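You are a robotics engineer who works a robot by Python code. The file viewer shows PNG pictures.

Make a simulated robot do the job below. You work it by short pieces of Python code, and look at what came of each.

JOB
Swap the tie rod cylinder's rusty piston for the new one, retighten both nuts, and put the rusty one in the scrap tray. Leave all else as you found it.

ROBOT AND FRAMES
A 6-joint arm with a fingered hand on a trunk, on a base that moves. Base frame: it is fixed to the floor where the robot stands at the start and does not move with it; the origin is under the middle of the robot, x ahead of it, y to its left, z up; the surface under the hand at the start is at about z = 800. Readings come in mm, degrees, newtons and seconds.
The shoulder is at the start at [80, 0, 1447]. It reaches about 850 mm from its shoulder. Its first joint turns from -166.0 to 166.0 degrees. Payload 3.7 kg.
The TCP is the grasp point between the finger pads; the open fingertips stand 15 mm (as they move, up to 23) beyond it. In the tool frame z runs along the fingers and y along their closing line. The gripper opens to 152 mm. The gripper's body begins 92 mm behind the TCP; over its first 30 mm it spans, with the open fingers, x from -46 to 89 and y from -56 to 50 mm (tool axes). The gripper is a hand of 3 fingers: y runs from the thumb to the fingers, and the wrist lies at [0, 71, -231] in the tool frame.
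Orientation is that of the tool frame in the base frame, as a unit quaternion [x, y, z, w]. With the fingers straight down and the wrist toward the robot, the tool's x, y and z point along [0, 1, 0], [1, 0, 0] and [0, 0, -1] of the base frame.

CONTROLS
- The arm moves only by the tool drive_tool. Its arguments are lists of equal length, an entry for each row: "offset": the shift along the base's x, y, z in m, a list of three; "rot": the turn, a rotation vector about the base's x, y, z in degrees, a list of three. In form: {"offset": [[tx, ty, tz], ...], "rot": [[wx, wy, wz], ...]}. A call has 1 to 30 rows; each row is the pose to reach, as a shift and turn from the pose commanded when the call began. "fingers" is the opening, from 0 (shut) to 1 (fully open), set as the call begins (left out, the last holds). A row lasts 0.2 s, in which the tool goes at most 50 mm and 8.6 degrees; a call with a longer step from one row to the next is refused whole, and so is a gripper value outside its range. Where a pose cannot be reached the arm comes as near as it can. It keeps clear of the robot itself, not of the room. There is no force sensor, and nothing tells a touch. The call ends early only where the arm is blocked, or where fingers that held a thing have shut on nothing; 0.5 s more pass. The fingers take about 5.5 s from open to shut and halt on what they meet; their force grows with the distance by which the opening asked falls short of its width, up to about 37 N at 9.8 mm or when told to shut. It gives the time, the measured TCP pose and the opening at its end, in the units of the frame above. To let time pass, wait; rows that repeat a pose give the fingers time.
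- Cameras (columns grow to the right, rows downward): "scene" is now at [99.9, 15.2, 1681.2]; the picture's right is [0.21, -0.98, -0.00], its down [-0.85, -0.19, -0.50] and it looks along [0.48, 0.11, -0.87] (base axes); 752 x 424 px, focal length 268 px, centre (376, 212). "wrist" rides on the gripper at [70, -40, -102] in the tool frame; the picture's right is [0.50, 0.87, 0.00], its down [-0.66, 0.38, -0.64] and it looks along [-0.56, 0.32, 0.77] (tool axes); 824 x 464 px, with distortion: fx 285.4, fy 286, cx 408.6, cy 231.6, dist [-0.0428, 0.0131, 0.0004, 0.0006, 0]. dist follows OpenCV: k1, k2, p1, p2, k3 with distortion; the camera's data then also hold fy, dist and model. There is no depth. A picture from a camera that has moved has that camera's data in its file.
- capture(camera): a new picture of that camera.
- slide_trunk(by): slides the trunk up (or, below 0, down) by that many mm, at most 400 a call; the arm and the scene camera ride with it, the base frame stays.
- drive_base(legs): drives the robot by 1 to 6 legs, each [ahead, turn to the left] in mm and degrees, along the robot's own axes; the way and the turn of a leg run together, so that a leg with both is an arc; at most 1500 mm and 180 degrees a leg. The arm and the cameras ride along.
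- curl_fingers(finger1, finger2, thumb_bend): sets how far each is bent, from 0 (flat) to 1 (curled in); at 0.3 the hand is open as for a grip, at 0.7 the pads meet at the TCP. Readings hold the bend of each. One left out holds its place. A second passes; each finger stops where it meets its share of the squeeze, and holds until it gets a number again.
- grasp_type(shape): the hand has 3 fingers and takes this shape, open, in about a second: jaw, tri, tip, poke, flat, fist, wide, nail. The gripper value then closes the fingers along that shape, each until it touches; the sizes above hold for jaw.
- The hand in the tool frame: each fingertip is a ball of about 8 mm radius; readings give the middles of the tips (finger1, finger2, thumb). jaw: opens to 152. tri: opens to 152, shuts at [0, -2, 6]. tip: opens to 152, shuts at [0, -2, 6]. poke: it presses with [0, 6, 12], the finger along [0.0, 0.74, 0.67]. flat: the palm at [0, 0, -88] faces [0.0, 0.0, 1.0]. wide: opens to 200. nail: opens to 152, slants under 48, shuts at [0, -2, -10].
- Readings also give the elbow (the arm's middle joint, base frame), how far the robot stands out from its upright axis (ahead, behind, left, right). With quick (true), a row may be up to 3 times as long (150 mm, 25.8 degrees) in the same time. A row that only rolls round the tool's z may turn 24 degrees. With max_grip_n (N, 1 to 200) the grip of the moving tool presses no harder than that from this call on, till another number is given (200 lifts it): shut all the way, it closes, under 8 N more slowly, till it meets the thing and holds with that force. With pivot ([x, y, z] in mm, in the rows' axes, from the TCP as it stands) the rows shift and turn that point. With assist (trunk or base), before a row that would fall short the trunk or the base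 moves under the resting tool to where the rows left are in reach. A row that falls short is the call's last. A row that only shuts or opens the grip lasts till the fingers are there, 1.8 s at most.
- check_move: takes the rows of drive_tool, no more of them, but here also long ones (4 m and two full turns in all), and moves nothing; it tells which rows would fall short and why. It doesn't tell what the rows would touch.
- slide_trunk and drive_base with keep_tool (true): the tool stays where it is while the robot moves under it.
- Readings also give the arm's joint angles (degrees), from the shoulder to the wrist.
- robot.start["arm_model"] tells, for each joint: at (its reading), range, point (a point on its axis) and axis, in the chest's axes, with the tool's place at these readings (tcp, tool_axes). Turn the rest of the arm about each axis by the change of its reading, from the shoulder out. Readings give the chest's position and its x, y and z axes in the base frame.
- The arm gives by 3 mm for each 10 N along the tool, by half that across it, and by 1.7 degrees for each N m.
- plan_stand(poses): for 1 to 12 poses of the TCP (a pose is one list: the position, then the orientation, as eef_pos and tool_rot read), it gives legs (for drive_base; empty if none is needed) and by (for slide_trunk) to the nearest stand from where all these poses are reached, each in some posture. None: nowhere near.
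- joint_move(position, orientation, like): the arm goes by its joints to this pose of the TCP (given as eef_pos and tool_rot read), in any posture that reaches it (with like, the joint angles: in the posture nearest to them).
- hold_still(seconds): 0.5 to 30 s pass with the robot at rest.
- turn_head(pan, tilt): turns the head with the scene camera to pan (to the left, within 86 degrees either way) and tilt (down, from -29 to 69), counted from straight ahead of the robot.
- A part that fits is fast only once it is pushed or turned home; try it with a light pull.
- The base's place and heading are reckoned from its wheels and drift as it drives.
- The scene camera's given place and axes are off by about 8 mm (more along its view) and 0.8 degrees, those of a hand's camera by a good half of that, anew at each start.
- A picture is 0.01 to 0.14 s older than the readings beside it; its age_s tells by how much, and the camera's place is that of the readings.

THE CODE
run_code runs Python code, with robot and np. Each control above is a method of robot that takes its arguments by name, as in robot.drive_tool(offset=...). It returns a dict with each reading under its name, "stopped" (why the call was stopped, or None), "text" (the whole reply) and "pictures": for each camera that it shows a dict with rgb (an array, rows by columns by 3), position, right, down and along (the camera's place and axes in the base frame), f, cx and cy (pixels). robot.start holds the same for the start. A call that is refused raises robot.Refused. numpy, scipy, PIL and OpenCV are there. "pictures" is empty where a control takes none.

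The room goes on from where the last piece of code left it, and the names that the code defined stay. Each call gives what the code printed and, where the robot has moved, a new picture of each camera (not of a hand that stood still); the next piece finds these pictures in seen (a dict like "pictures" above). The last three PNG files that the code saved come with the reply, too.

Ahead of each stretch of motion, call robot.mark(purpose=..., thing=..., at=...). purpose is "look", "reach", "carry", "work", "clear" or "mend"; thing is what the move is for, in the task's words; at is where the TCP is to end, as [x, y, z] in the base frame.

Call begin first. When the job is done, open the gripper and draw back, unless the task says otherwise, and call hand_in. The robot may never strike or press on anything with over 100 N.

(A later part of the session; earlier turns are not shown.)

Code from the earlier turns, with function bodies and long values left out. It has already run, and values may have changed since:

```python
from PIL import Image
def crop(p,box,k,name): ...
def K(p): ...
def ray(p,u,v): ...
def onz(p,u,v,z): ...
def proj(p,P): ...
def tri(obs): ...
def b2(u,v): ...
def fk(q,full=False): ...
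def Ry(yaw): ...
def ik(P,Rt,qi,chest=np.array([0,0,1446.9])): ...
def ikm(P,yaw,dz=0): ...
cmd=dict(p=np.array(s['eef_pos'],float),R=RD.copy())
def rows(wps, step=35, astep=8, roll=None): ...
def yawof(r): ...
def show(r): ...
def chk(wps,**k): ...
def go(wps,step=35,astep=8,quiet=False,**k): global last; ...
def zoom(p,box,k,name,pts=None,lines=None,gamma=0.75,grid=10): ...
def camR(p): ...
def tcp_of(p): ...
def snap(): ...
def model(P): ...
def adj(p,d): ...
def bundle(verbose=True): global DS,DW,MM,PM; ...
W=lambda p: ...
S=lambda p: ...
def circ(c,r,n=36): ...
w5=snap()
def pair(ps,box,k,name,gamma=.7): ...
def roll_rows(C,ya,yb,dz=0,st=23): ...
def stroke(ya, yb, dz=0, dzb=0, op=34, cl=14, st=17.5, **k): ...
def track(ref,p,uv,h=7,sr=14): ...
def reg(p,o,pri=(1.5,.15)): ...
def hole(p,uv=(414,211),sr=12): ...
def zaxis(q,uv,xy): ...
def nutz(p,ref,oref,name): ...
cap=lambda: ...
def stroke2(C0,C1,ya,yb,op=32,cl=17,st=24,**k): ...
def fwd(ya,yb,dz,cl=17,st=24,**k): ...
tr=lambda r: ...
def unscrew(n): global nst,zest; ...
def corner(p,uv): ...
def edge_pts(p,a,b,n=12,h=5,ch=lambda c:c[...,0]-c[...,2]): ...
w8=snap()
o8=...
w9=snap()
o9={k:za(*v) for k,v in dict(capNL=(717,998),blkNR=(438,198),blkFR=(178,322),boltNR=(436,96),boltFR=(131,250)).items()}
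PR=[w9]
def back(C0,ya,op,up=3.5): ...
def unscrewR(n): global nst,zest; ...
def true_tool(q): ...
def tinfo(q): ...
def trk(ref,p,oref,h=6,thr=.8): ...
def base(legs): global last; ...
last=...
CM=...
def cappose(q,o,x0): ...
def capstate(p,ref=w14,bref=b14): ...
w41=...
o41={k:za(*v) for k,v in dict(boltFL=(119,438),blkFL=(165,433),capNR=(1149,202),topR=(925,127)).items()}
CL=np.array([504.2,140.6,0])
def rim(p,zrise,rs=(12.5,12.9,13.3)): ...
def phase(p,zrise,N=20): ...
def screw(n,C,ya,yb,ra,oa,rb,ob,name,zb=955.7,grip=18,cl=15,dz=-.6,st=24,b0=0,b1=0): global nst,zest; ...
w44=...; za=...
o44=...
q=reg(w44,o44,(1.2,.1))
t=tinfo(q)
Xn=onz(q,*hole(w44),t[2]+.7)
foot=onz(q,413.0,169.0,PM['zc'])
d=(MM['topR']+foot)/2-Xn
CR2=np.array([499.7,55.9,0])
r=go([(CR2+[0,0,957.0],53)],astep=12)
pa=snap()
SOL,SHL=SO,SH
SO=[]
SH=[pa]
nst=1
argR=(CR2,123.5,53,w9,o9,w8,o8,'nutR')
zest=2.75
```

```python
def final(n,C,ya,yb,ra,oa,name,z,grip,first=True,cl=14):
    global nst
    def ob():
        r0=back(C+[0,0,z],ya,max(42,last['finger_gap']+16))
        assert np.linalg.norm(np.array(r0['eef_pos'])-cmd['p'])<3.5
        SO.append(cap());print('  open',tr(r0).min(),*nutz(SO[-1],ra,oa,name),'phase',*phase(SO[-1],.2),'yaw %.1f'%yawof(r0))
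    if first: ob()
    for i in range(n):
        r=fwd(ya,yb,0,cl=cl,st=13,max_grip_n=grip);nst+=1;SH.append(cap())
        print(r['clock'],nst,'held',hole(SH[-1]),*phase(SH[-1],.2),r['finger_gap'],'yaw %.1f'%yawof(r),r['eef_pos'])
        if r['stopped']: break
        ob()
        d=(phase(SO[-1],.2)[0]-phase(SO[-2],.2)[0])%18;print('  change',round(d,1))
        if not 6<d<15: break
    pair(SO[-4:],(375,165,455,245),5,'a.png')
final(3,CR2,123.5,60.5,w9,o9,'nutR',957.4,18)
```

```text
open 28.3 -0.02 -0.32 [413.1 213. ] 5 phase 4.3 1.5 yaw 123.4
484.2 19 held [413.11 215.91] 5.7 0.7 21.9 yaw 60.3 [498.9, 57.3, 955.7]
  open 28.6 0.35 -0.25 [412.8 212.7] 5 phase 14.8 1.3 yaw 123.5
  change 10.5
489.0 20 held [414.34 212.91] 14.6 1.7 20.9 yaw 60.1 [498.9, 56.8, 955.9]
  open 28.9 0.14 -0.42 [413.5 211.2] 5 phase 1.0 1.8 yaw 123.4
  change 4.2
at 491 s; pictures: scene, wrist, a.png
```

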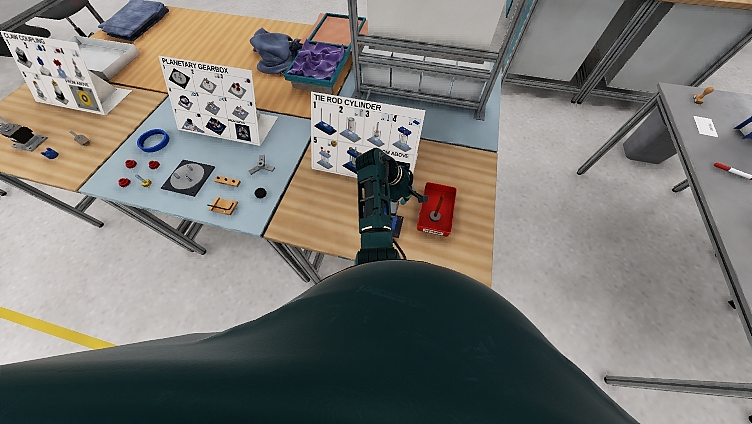

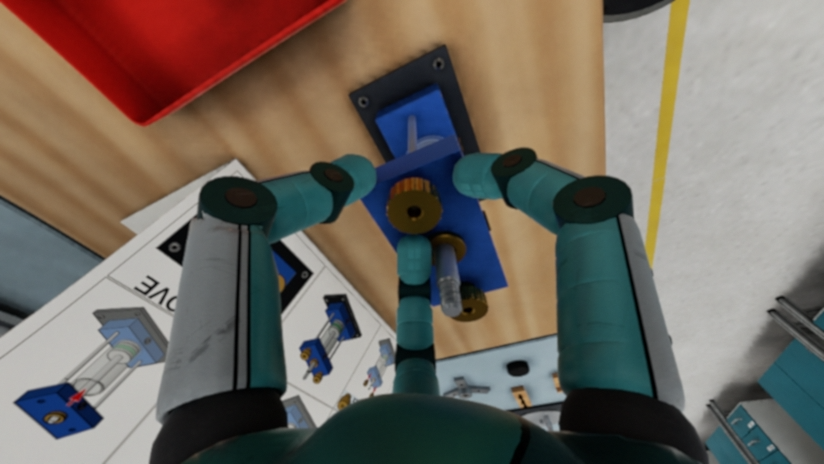

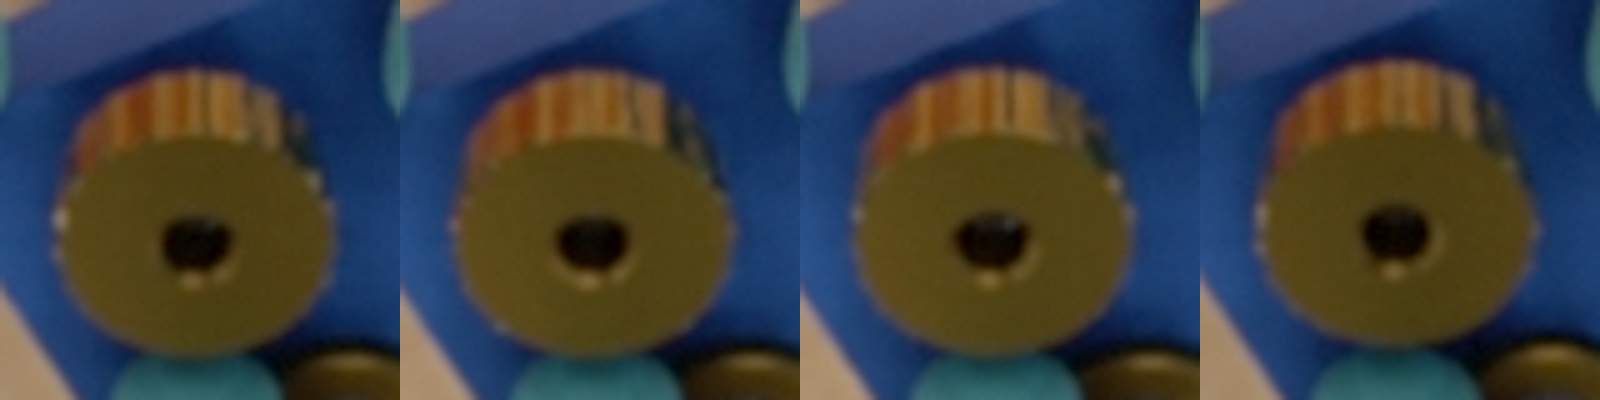

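```python
final(2,CR2,123.5,60.5,w9,o9,'nutR',957.4,200,first=False,cl=12)
pair(SH[-3:],(365,160,465,260),5,'b.png')
```

```text
493.7 21 held [414.61 213.72] 3.5 2.5 23.8 yaw 60.1 [501.0, 56.7, 956.6]
  open 29.4 0.26 -0.22 [415.  211.8] 5 phase 9.2 2.2 yaw 123.5
  change 8.2
498.3 22 held [413.83 214.53] 14.0 1.7 20.3 yaw 60.3 [500.3, 56.9, 955.7]
  open 28.2 -0.35 -0.4 [413.9 212.2] 5 phase 1.1 3.1 yaw 123.5
  change 9.9
at 501 s; pictures: scene, wrist, a.png, b.png
```

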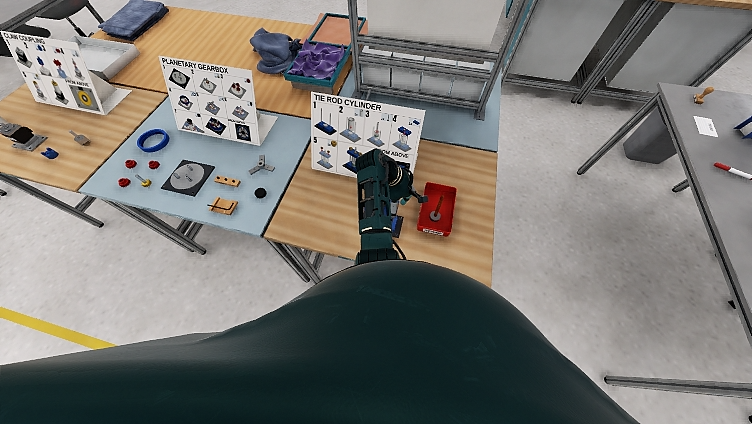

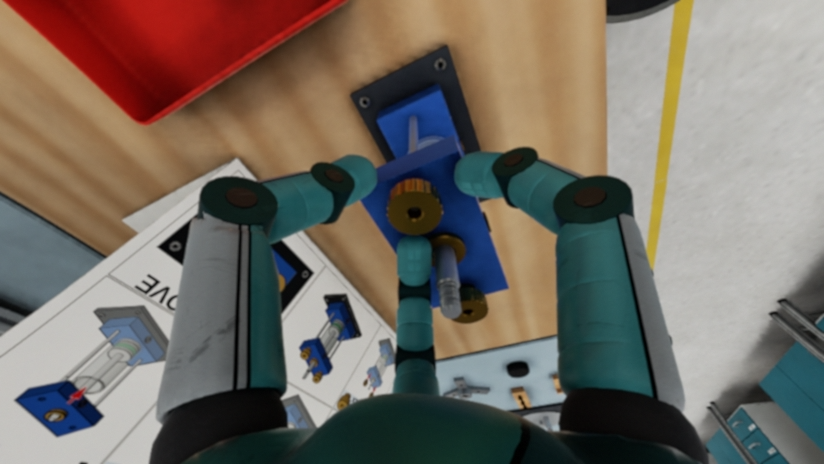

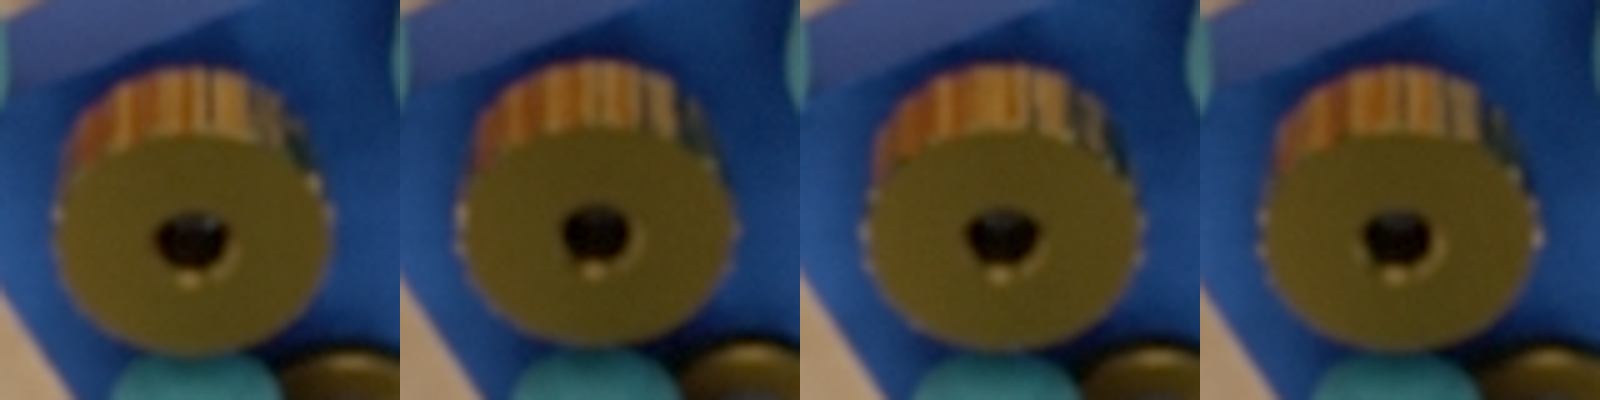

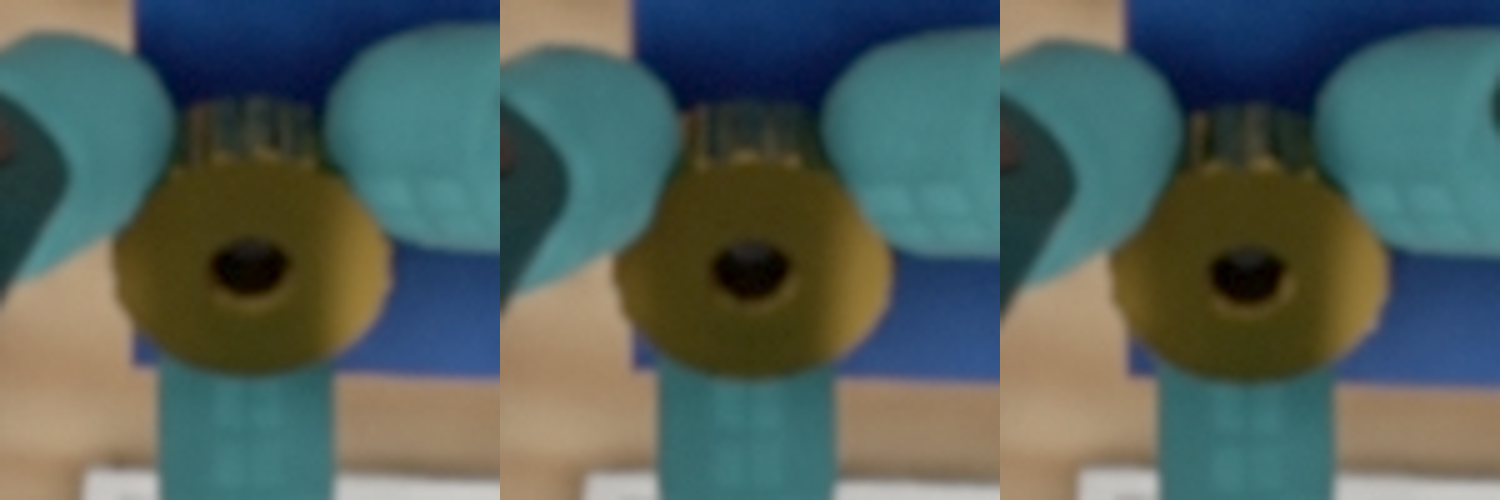

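```python
final(2,CR2,123.5,60.5,w9,o9,'nutR',957.2,200,first=False,cl=12)
pair(SH[-3:],(365,160,465,260),5,'b.png')
```

```text
502.9 23 held [414.77 214.55] 5.9 1.7 21.2 yaw 60.3 [499.4, 57.6, 956.3]
  open 29.0 -0.79 -0.64 [413.  212.4] 5 phase 12.3 1.9 yaw 123.7
  change 11.2
507.6 24 held [413.61 214.14] 2.8 1.4 20.6 yaw 60.6 [499.5, 56.8, 956.1]
  open 29.0 -0.95 -0.3 [413.9 212. ] 5 phase 9.8 1.6 yaw 123.1
  change 15.5
at 510 s; pictures: scene, wrist, a.png, b.png
```

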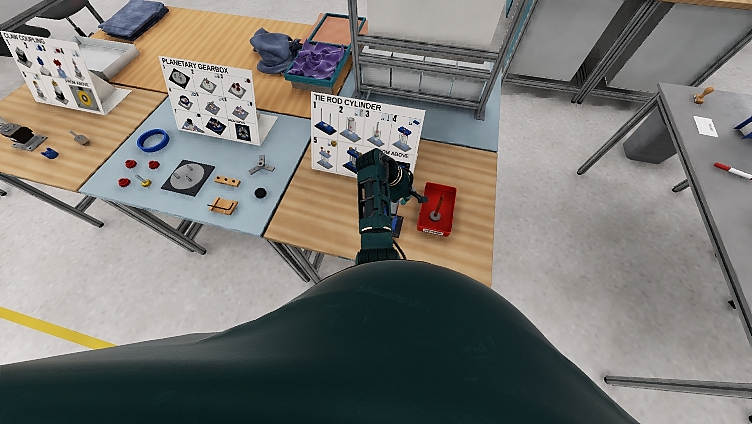

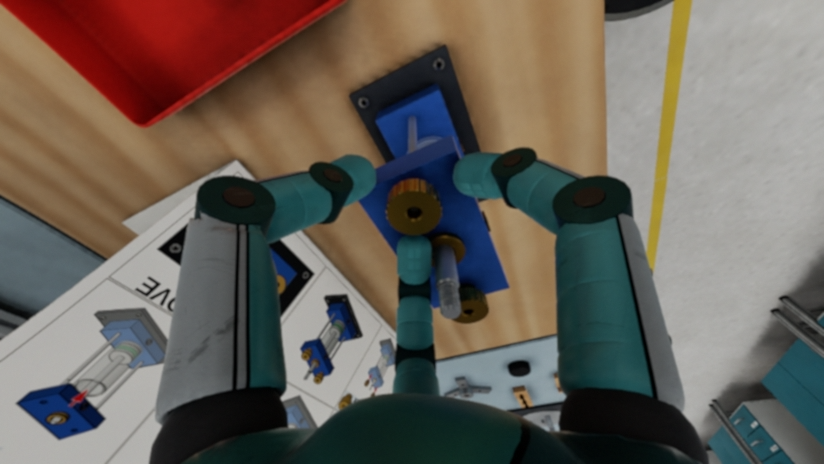

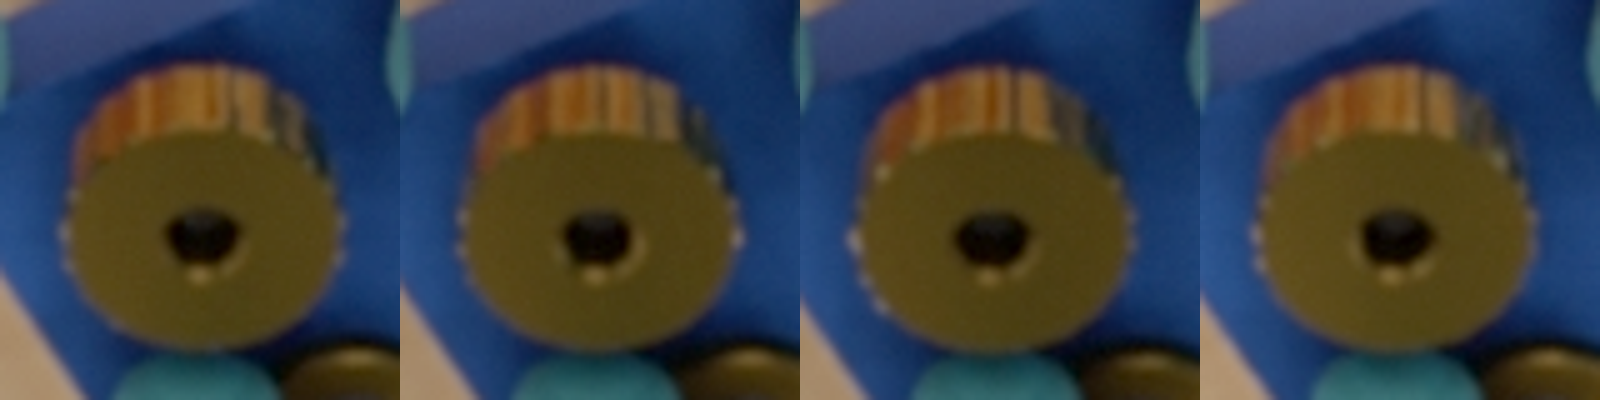

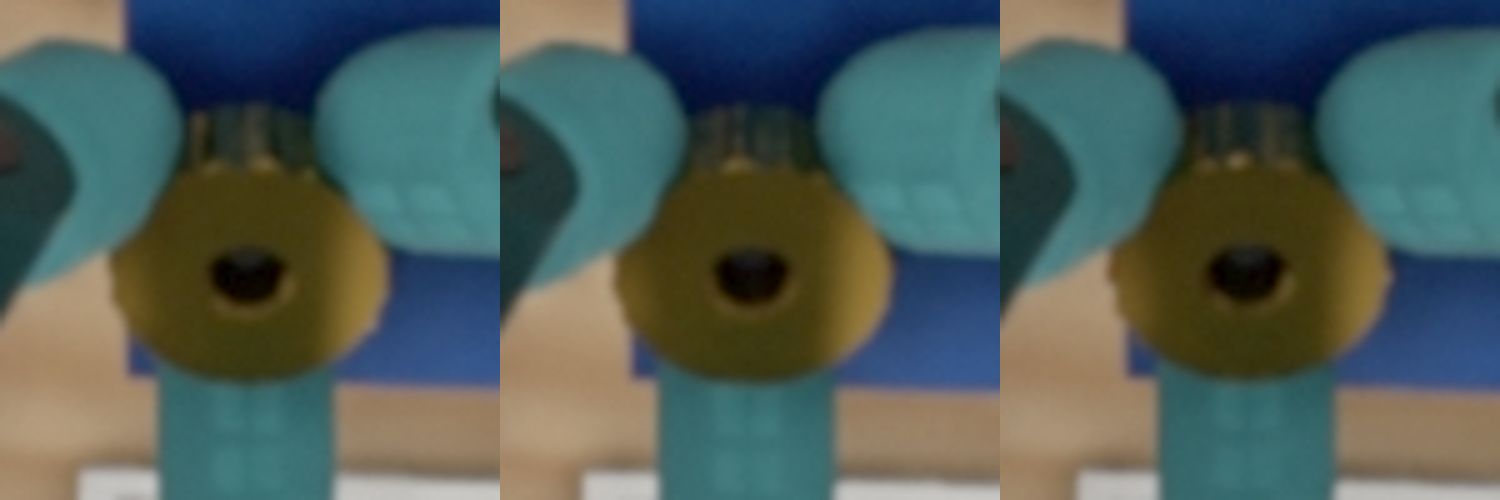

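```python
st9={k:v for k,v in o9.items() if k!='capNL'}
print([nutz(p,w9,st9,'nutR')[0] for p in PR[:6]],[nutz(p,w9,st9,'nutR')[0] for p in SO[-12:]])
def rel(p,ref,oref,feats):
    q=reg(p,trk(ref,p,oref),(1.2,.1));out=[]
    for k,uv in feats.items():
        t,c=track(ref,p,uv,h=6);out.append((t-proj(q,MM[k])[0]).round(1))
    return np.concatenate(out)
f9=dict(capNL=o9['capNL'],capNRb=(454,136.5))
for p in PR[:3]+SO[-9:]: print(rel(p,w9,st9,f9))
def holes(ps,name):
    o=Image.new('RGB',(300*len(ps),300))
    for i,p in enumerate(ps):
        u,v=hole(p).round().astype(int);o.paste(Image.fromarray((255*np.clip(p['rgb']/110.,0,1)**.6).astype(np.uint8)).crop((u-12,v-12,u+13,v+13)).resize((300,300),Image.BICUBIC),(300*i,0))
    o.save(name)
holes([w9,SO[-5],SO[-3],SO[-2],SO[-1]],'a.png');holes([w8,SH[-5],SH[-3],SH[-2],SH[-1]],'b.png')
pair([w9,SO[-1]],(350,125,520,330),4,'c.png')
```

```text
[np.float64(-0.03), np.float64(-0.27), np.float64(0.5), np.float64(0.65), np.float64(0.55), np.float64(1.19)] [np.float64(0.87), np.float64(0.97), np.float64(1.04), np.float64(0.31), np.float64(1.06), np.float64(-0.32), np.float64(0.11), np.float64(-0.04), np.float64(0.12), np.float64(-0.23), np.float64(-0.88), np.float64(-0.96)]
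[ 0.1 -0.  -0.   0.6]
[-0.2 -0.6 -0.7  0.8]
[ 0.3  0.5 -0.7  0.9]
[-0.4 -0.6 -0.7 -0.6]
[ 0.   0.2 -0.3  0.1]
[-0.1 -0.5  0.1 -1.2]
[-0.5 -0.4 -0.2 -0. ]
[-0.1 -0.2 -0.5 -0.3]
[ 0.1 -0.2 -0.4  0.7]
[-0.1  0.2 -0.6 -1.5]
[ 0.2 -0.2 -1.9 -2.7]
[ 0.3 -0.  -1.7 -4.5]
at 510 s; pictures: a.png, b.png, c.png
```

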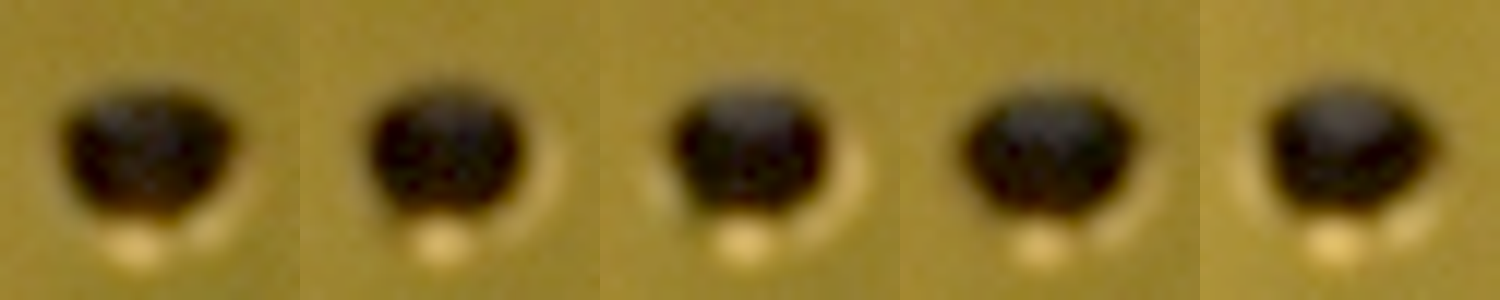

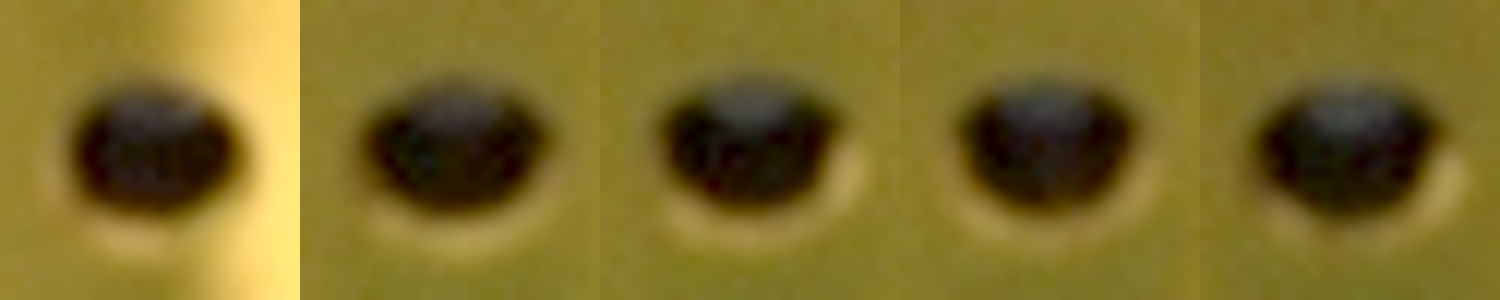

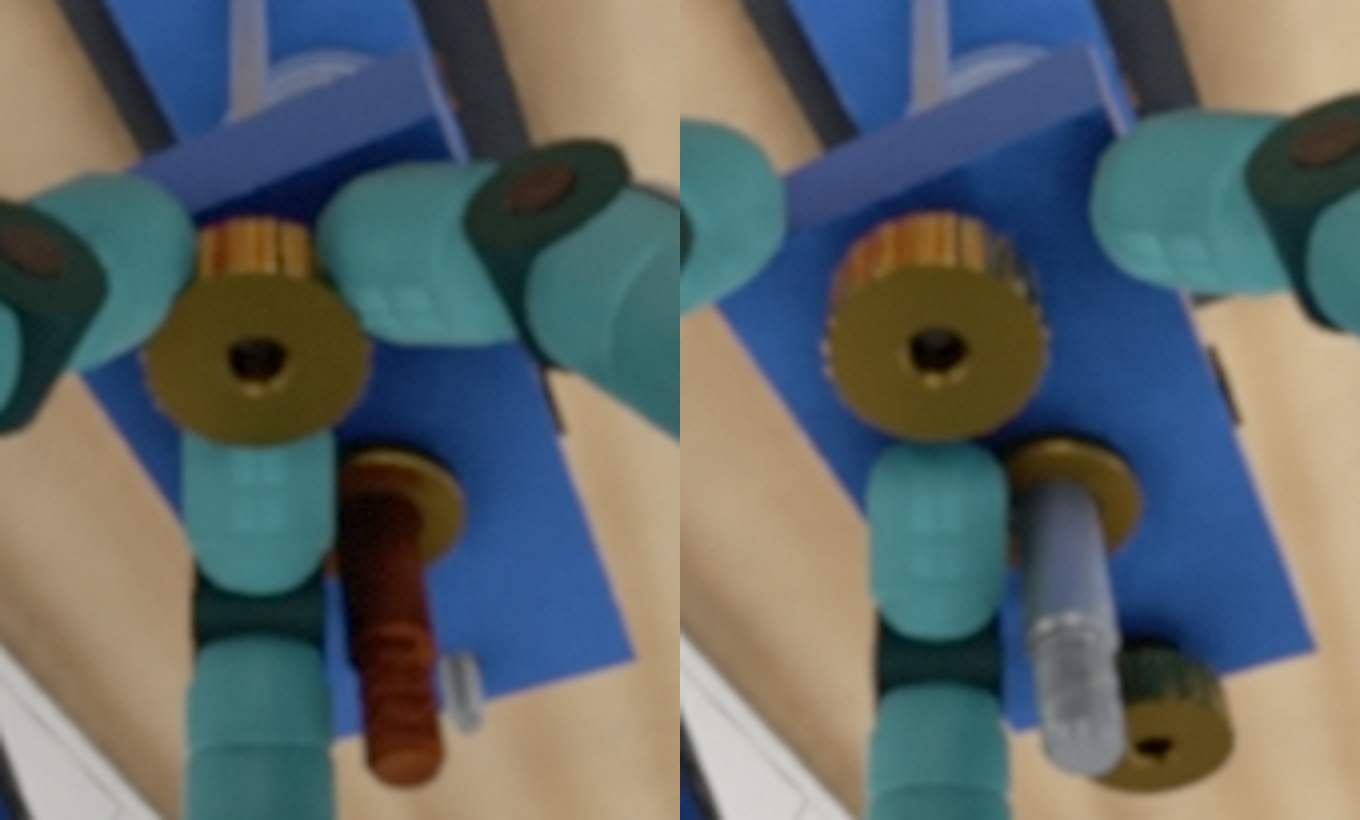

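```python
ref=SH[-6]
za=zoom(W(ref),(355,30,655,250),4,'a.png',pts=[MM[k] for k in MM])
zb=zoom(W(SH[-1]),(355,30,655,250),4,'b.png',pts=[MM[k] for k in MM])
```

```text
at 510 s; pictures: a.png, b.png
```

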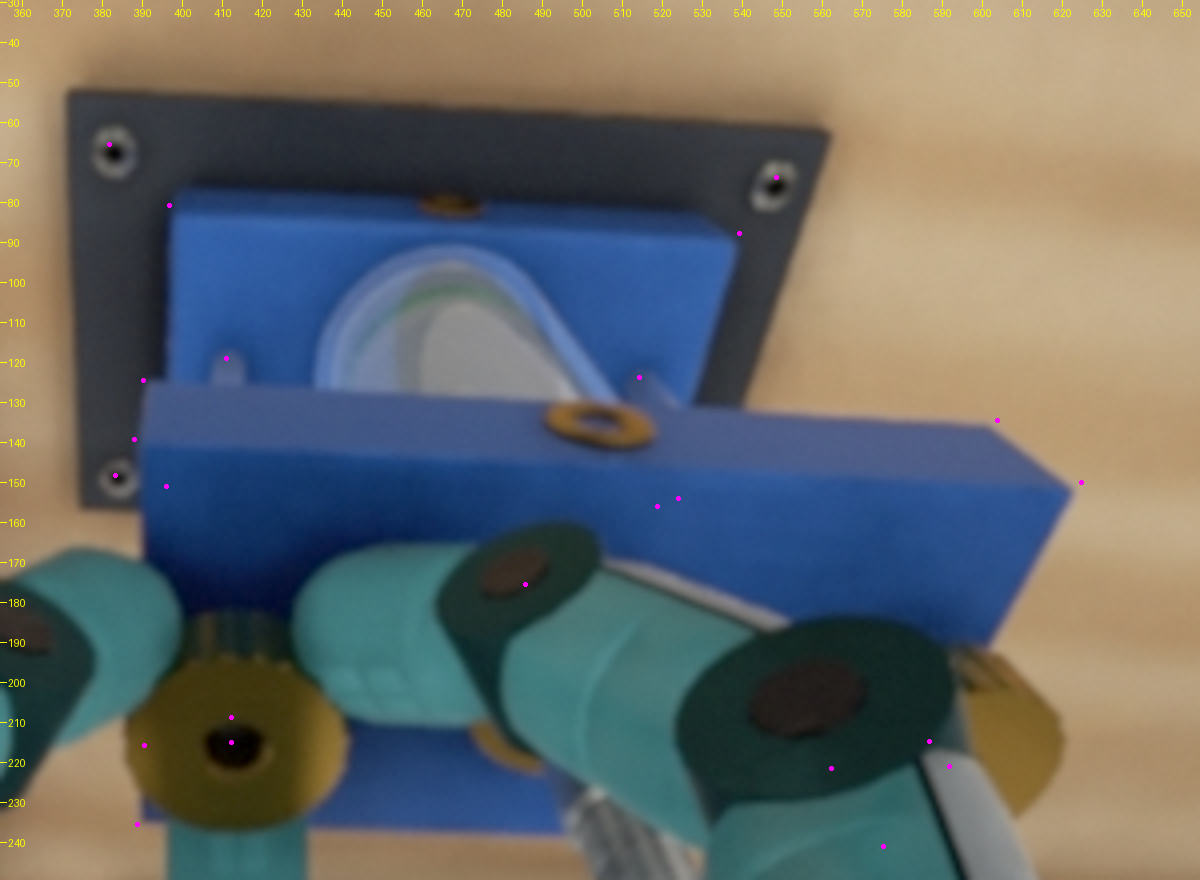

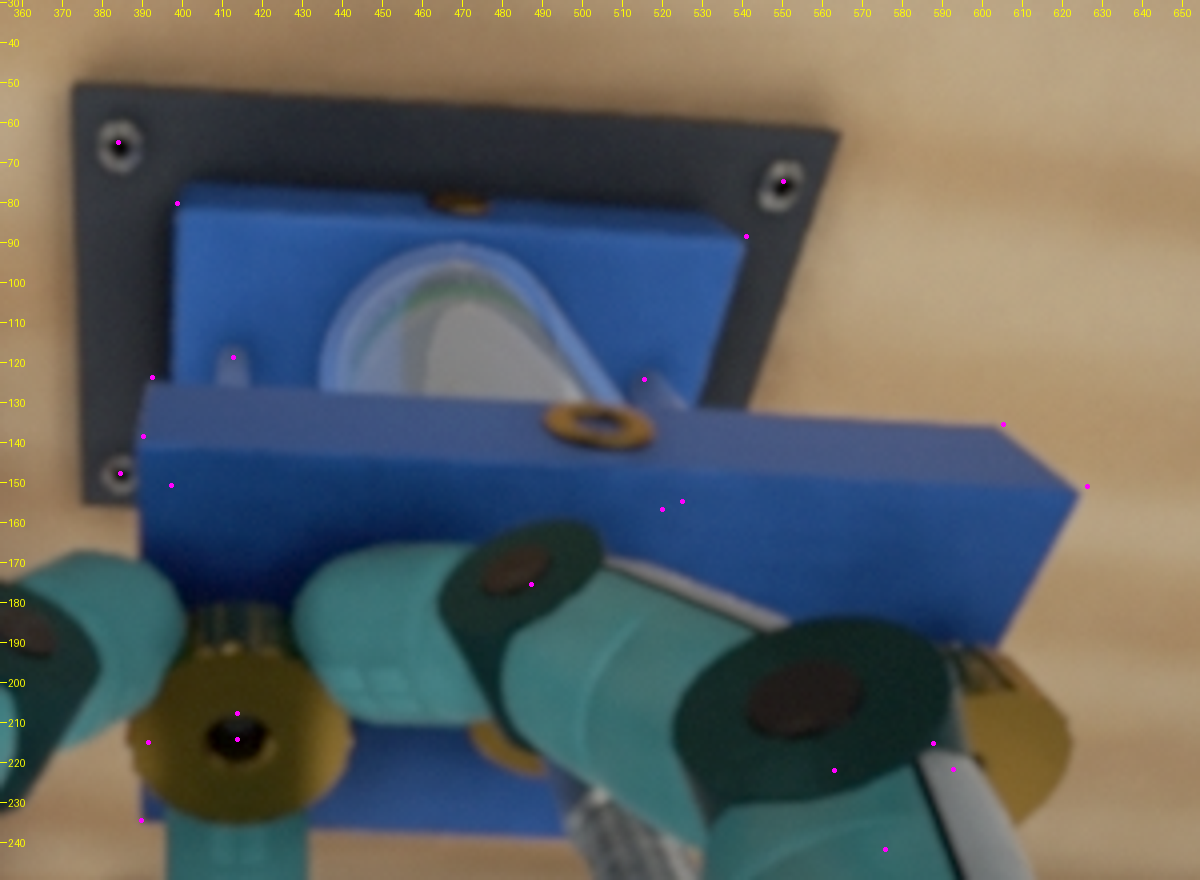

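```python
sb={k:za(*v) for k,v in dict(boltNR=(115,152),boltNL=(775,187),blkNR=(172,212),blkNL=(740,241)).items()}
sc_={k:za(*v) for k,v in dict(capNRb=(146,381),capNLb=(991,426),capNL=(1075,491),capNR=(140,444),capFR=(143,821)).items()}
hb=PM['zcb']-PM['zc'];CM['capNRb']=[-PM['W'],-PM['L'],hb];CM['capNLb']=[-PM['W'],PM['L'],hb]
for p in SH[-6:]:
    q=reg(p,trk(ref,p,sb),(1.2,.1));o={k:track(ref,p,v,h=4,sr=6)[0] for k,v in sc_.items()}
    x,e=cappose(q,o,[501,98,941,0,0,-2]);print(x,round(e,2),zaxis(q,hole(p),MM['nutR'])[0]-PM['zn'])
q=reg(w8,{k:v for k,v in o8.items() if k[0]=='b'},(1.2,.1));o={k:v for k,v in o8.items() if k[0]=='c'};o['capNL']=(629,120.5);o['capFR']=(395.5,234.5)
print('orig',cappose(q,o,[501,98,941,0,0,-2]),zaxis(q,hole(w8),MM['nutR'])[0]-PM['zn'])
```

```text
[500.99  98.52 939.81  -0.43   1.1   -2.5 ] 0.85 -0.7752088665965857
[501.32  98.7  939.76  -0.72   2.1   -2.41] 0.62 -0.5468864985922437
[501.06  98.13 940.17  -0.68   2.25  -2.32] 0.73 -0.43695036317819813
[500.93  97.97 940.6    0.07   0.51  -2.03] 0.89 -0.7335307666758126
[501.24  97.75 940.58   0.76   0.47  -1.73] 0.88 -0.8901260380127951
[501.41  98.   940.04   0.32   0.74  -1.86] 0.92 -1.1898623536833384
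orig (array([501.28,  99.  , 940.21,  -0.22,   0.88,  -2.08]), np.float64(0.2840728703198465)) -0.46529208074593953
at 510 s; pictures: none, as the robot has not moved
```

```python
robot.mark(purpose='mend',thing='right nut',at=[499.9,56,957.2])
C0=CR2+[0,0,957.2];H=C0+[0,0,3.5]
r=go([(H,115.5)]+roll_rows(H,115.5,61,0,24)+[(C0,53)],astep=24)
assert np.linalg.norm(np.array(r['eef_pos'])-cmd['p'])<3.5
r=fwd(53,123.5,.2,cl=12,st=18,max_grip_n=200);pa=cap();print(*nutz(pa,w9,st9,'nutR'),rel(pa,w9,st9,f9))
r=back(C0,53,max(42,last['finger_gap']+16))
assert np.linalg.norm(np.array(r['eef_pos'])-cmd['p'])<3.5
r=fwd(53,123.5,.2,cl=14,st=18,max_grip_n=25);pa=cap();print(*nutz(pa,w9,st9,'nutR'),rel(pa,w9,st9,f9))
holes([w9,SO[-1],pa],'a.png')
```

```text
t 511.6 pos [498.6, 55.5, 956.7] yaw 52.7 tilt [-0.1 -0.1] gap 42.4 bend [0.59, 0.59, 0.58] stop None
-0.45 -0.18 [415.9 214.1] 4 [ 0.4 -0.3 -1.2 -0.4]
-0.4 -0.44 [415.1 213.8] 4 [-0.5 -0.7  0.   0.1]
at 519 s; pictures: scene, wrist, a.png
```

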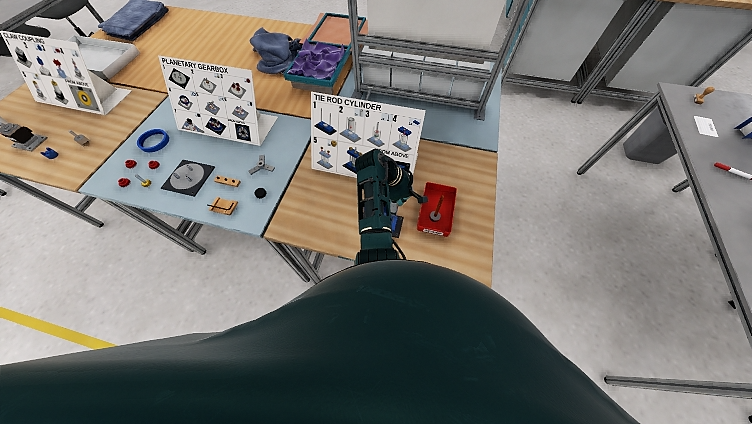

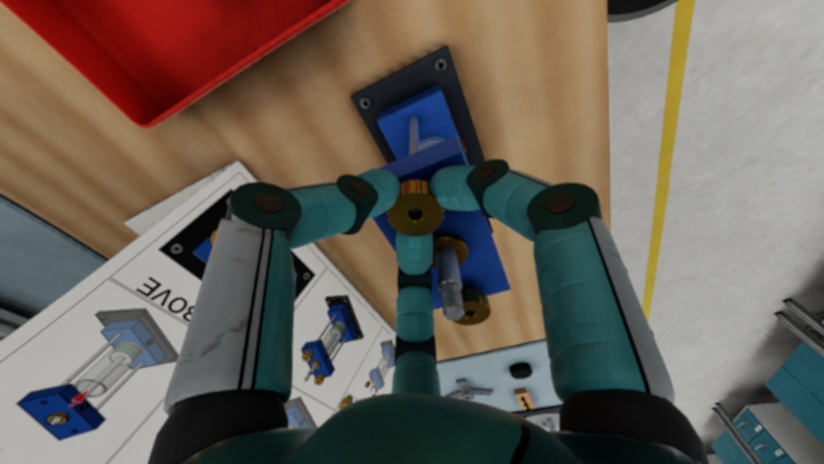

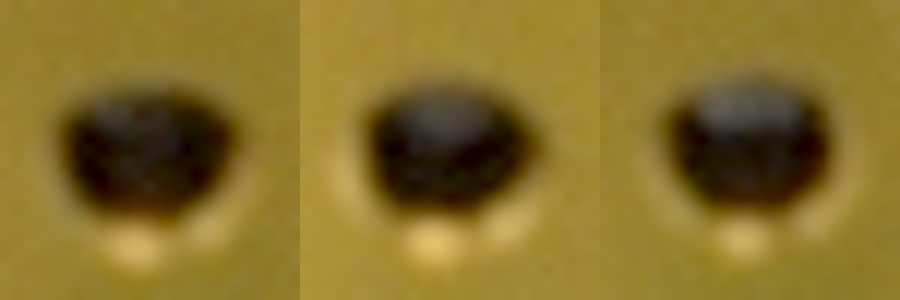

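```python
robot.mark(purpose='reach',thing='left nut',at=[504.2,140.6,956.5])
C=cmd['p'].copy()
r=go([(C,cmd['R']),(C+[0,0,6],120),(CR2+[0,0,1000],122),([500.5,70,1013],130),([503.5,126,1013],160),(CL+[0,0,1000],168),(CL+[0,0,966],181,17),(CL+[0,0,956.6],183.5,5)],fingers=42/152,step=26)
assert np.linalg.norm(np.array(r['eef_pos'])-cmd['p'])<3.5
SOR,SHR=SO,SH;SO,SH=SOL,SHL;nst=16
SO.append(cap());stL={k:v for k,v in o41.items() if k!='topR'}
print(*nutz(SO[-1],w41,stL,'nutL'),*phase(SO[-1],.2))
robot.mark(purpose='work',thing='left nut',at=[504.2,140.6,956.4])
final(3,CL,183.5,120.5,w41,stL,'nutL',956.5,200,first=False,cl=12)
```

```text
t 522.6 pos [502.9, 139.5, 957.4] yaw 183.2 tilt [ 0.2 -0.1] gap 41.7 bend [0.59, 0.59, 0.59] stop None
0.5 -0.11 [411.7 210.3] 3 6.4 4.0
524.6 17 held [412.6  212.96] 3.1 2.7 25.8 yaw 120.4 [503.7, 140.5, 955.5]
  open 28.7 0.31 -0.27 [413.7 210.5] 3 phase 2.5 5.2 yaw 183.3
  change 14.1
529.3 18 held [414.05 212.71] 0.2 3.0 24.5 yaw 120.4 [503.5, 141.5, 957.6]
  open 28.8 0.22 -0.21 [413.5 214.2] 3 phase 16.6 3.6 yaw 183.1
  change 14.1
535.4 19 held [414.06 214.24] 12.6 2.7 22.7 yaw 120.1 [503.2, 142.0, 955.1]
  open 28.4 0.23 -0.34 [412.3 213. ] 3 phase 13.8 4.3 yaw 183.1
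  change 15.2
at 538 s; pictures: scene, wrist, a.png
```

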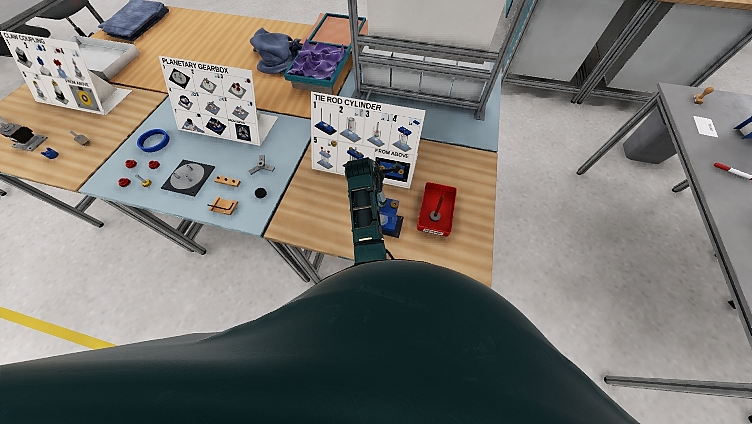

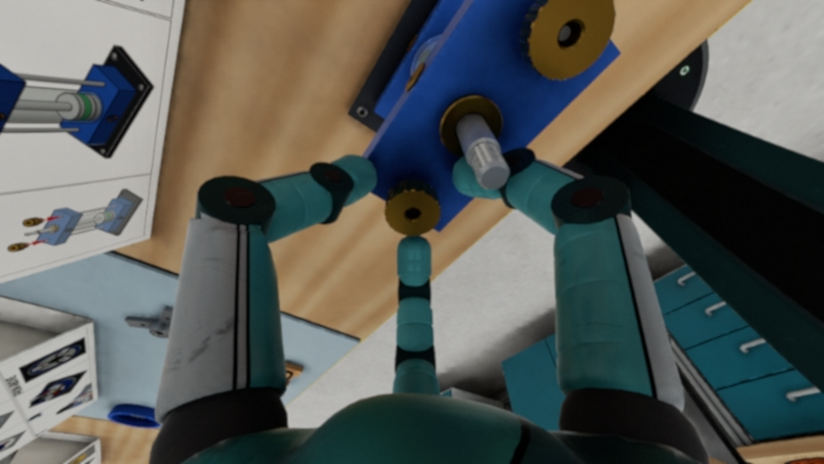

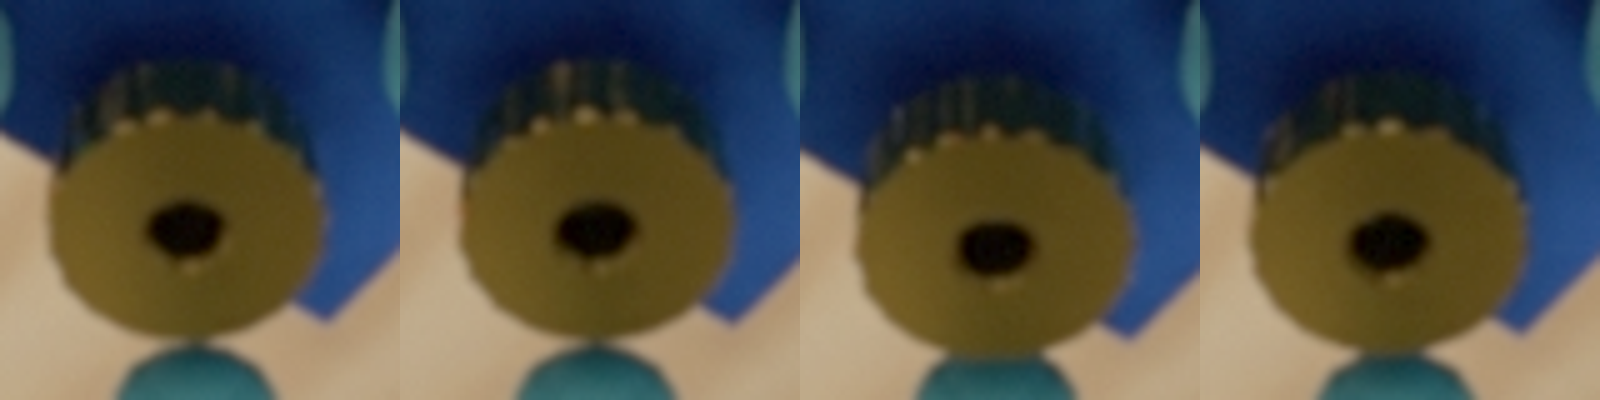

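```python
def probe(ya,steps,grip=200,cl=12):
    C=cmd['p'].copy();ps=[]
    r=go([(C,ya)],fingers=cl/152,max_grip_n=grip,quiet=True);ps.append(cap());print('grip',r['finger_gap'],*phase(ps[-1],.1),'yaw %.1f'%yawof(r))
    for s_ in steps:
        r=go([(C,ya-s_)],astep=13,quiet=True);ps.append(cap());print(s_,r['finger_gap'],*phase(ps[-1],.1),'lag %.1f'%(yawof(r)-ya+s_),r['eef_pos'])
    return ps
ps=probe(183.5,[6,57,63]);nst+=1;SH.append(ps[-1])
pair(ps,(380,170,450,240),5,'a.png');holes([w5]+SH[-4:],'b.png')
```

```text
grip 20.9 15.8 4.3 yaw 183.1
6 20.9 10.5 3.2 lag -0.2 [503.5, 139.3, 955.3]
57 20.8 13.2 2.1 lag -0.4 [503.3, 139.5, 955.2]
63 20.8 6.8 2.8 lag -0.4 [503.3, 139.6, 955.3]
at 543 s; pictures: scene, wrist, a.png, b.png
```

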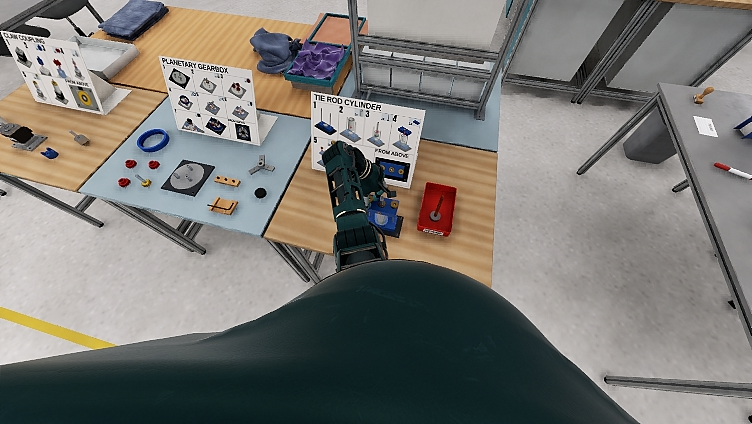

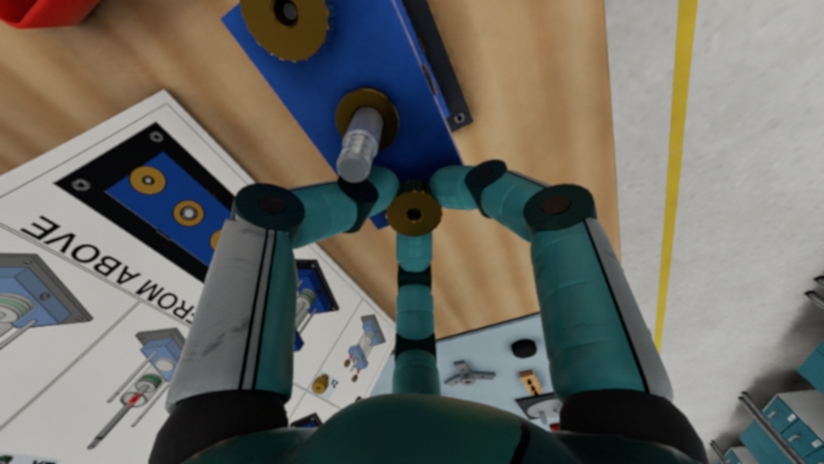

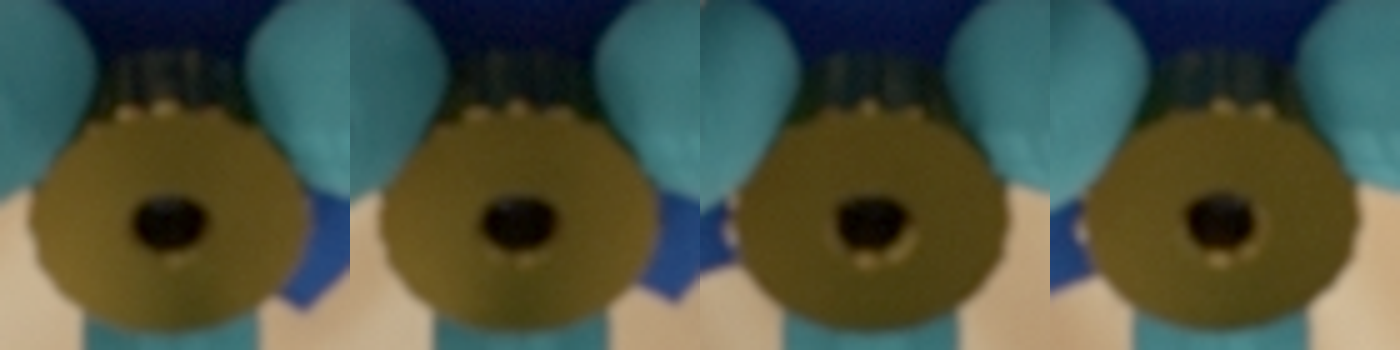

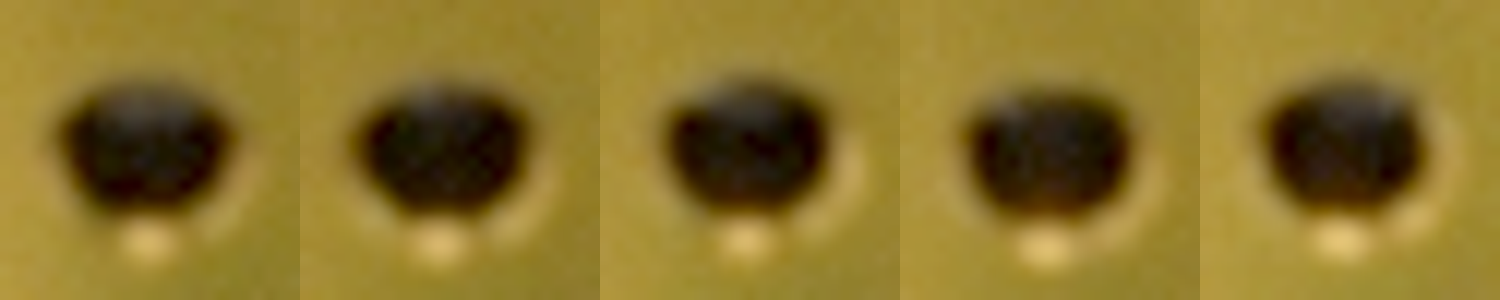

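```python
def tighten(n,C,ya,yb,ra,oa,name,z,first=True):
    global nst
    for i in range(n):
        if first or i:
            r0=back(C+[0,0,z],ya,max(42,last['finger_gap']+16))
            assert np.linalg.norm(np.array(r0['eef_pos'])-cmd['p'])<3.5
        SO.append(cap());print('open',*nutz(SO[-1],ra,oa,name),'phase',*phase(SO[-1],0))
        r=fwd(ya,yb+7,0,cl=12,st=13,max_grip_n=200);a=cap();l1=yawof(r)-yb-7
        r=go([(cmd['p'].copy(),yb)],quiet=True);b=cap();nst+=1;SH.append(b)
        d=(phase(b,0)[0]-phase(a,0)[0]+12.5)%18-12.5
        print(r['clock'],nst,r['finger_gap'],phase(a,0),phase(b,0),'turned %.1f of -7'%d,'lag %.1f %.1f'%(l1,yawof(r)-yb),r['eef_pos'],r['stopped'])
        pair([SO[-1],a,b],(380,170,450,240),6,'a.png')
        if d>-3.5 or r['stopped']: break
CL[:2]=[504.5,140.8]
tighten(3,CL,183.5,113,w41,stL,'nutL',956.4)
holes([w5]+SH[-4:],'b.png')
```

```text
open -0.09 -0.18 [413.7 212.5] 3 phase 7.8 3.8
548.4 21 20.3 (np.float64(0.8), np.float64(3.6)) (np.float64(11.8), np.float64(2.9)) turned -7.0 of -7 lag -0.3 -0.4 [503.6, 139.9, 955.4] None
open -0.64 -0.12 [414.1 212.9] 3 phase 13.2 2.8
553.8 22 21.8 (np.float64(13.0), np.float64(1.8)) (np.float64(14.9), np.float64(3.3)) turned 1.9 of -7 lag 0.4 0.3 [506.8, 136.5, 955.1] None
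at 554 s; pictures: scene, wrist, a.png, b.png
```

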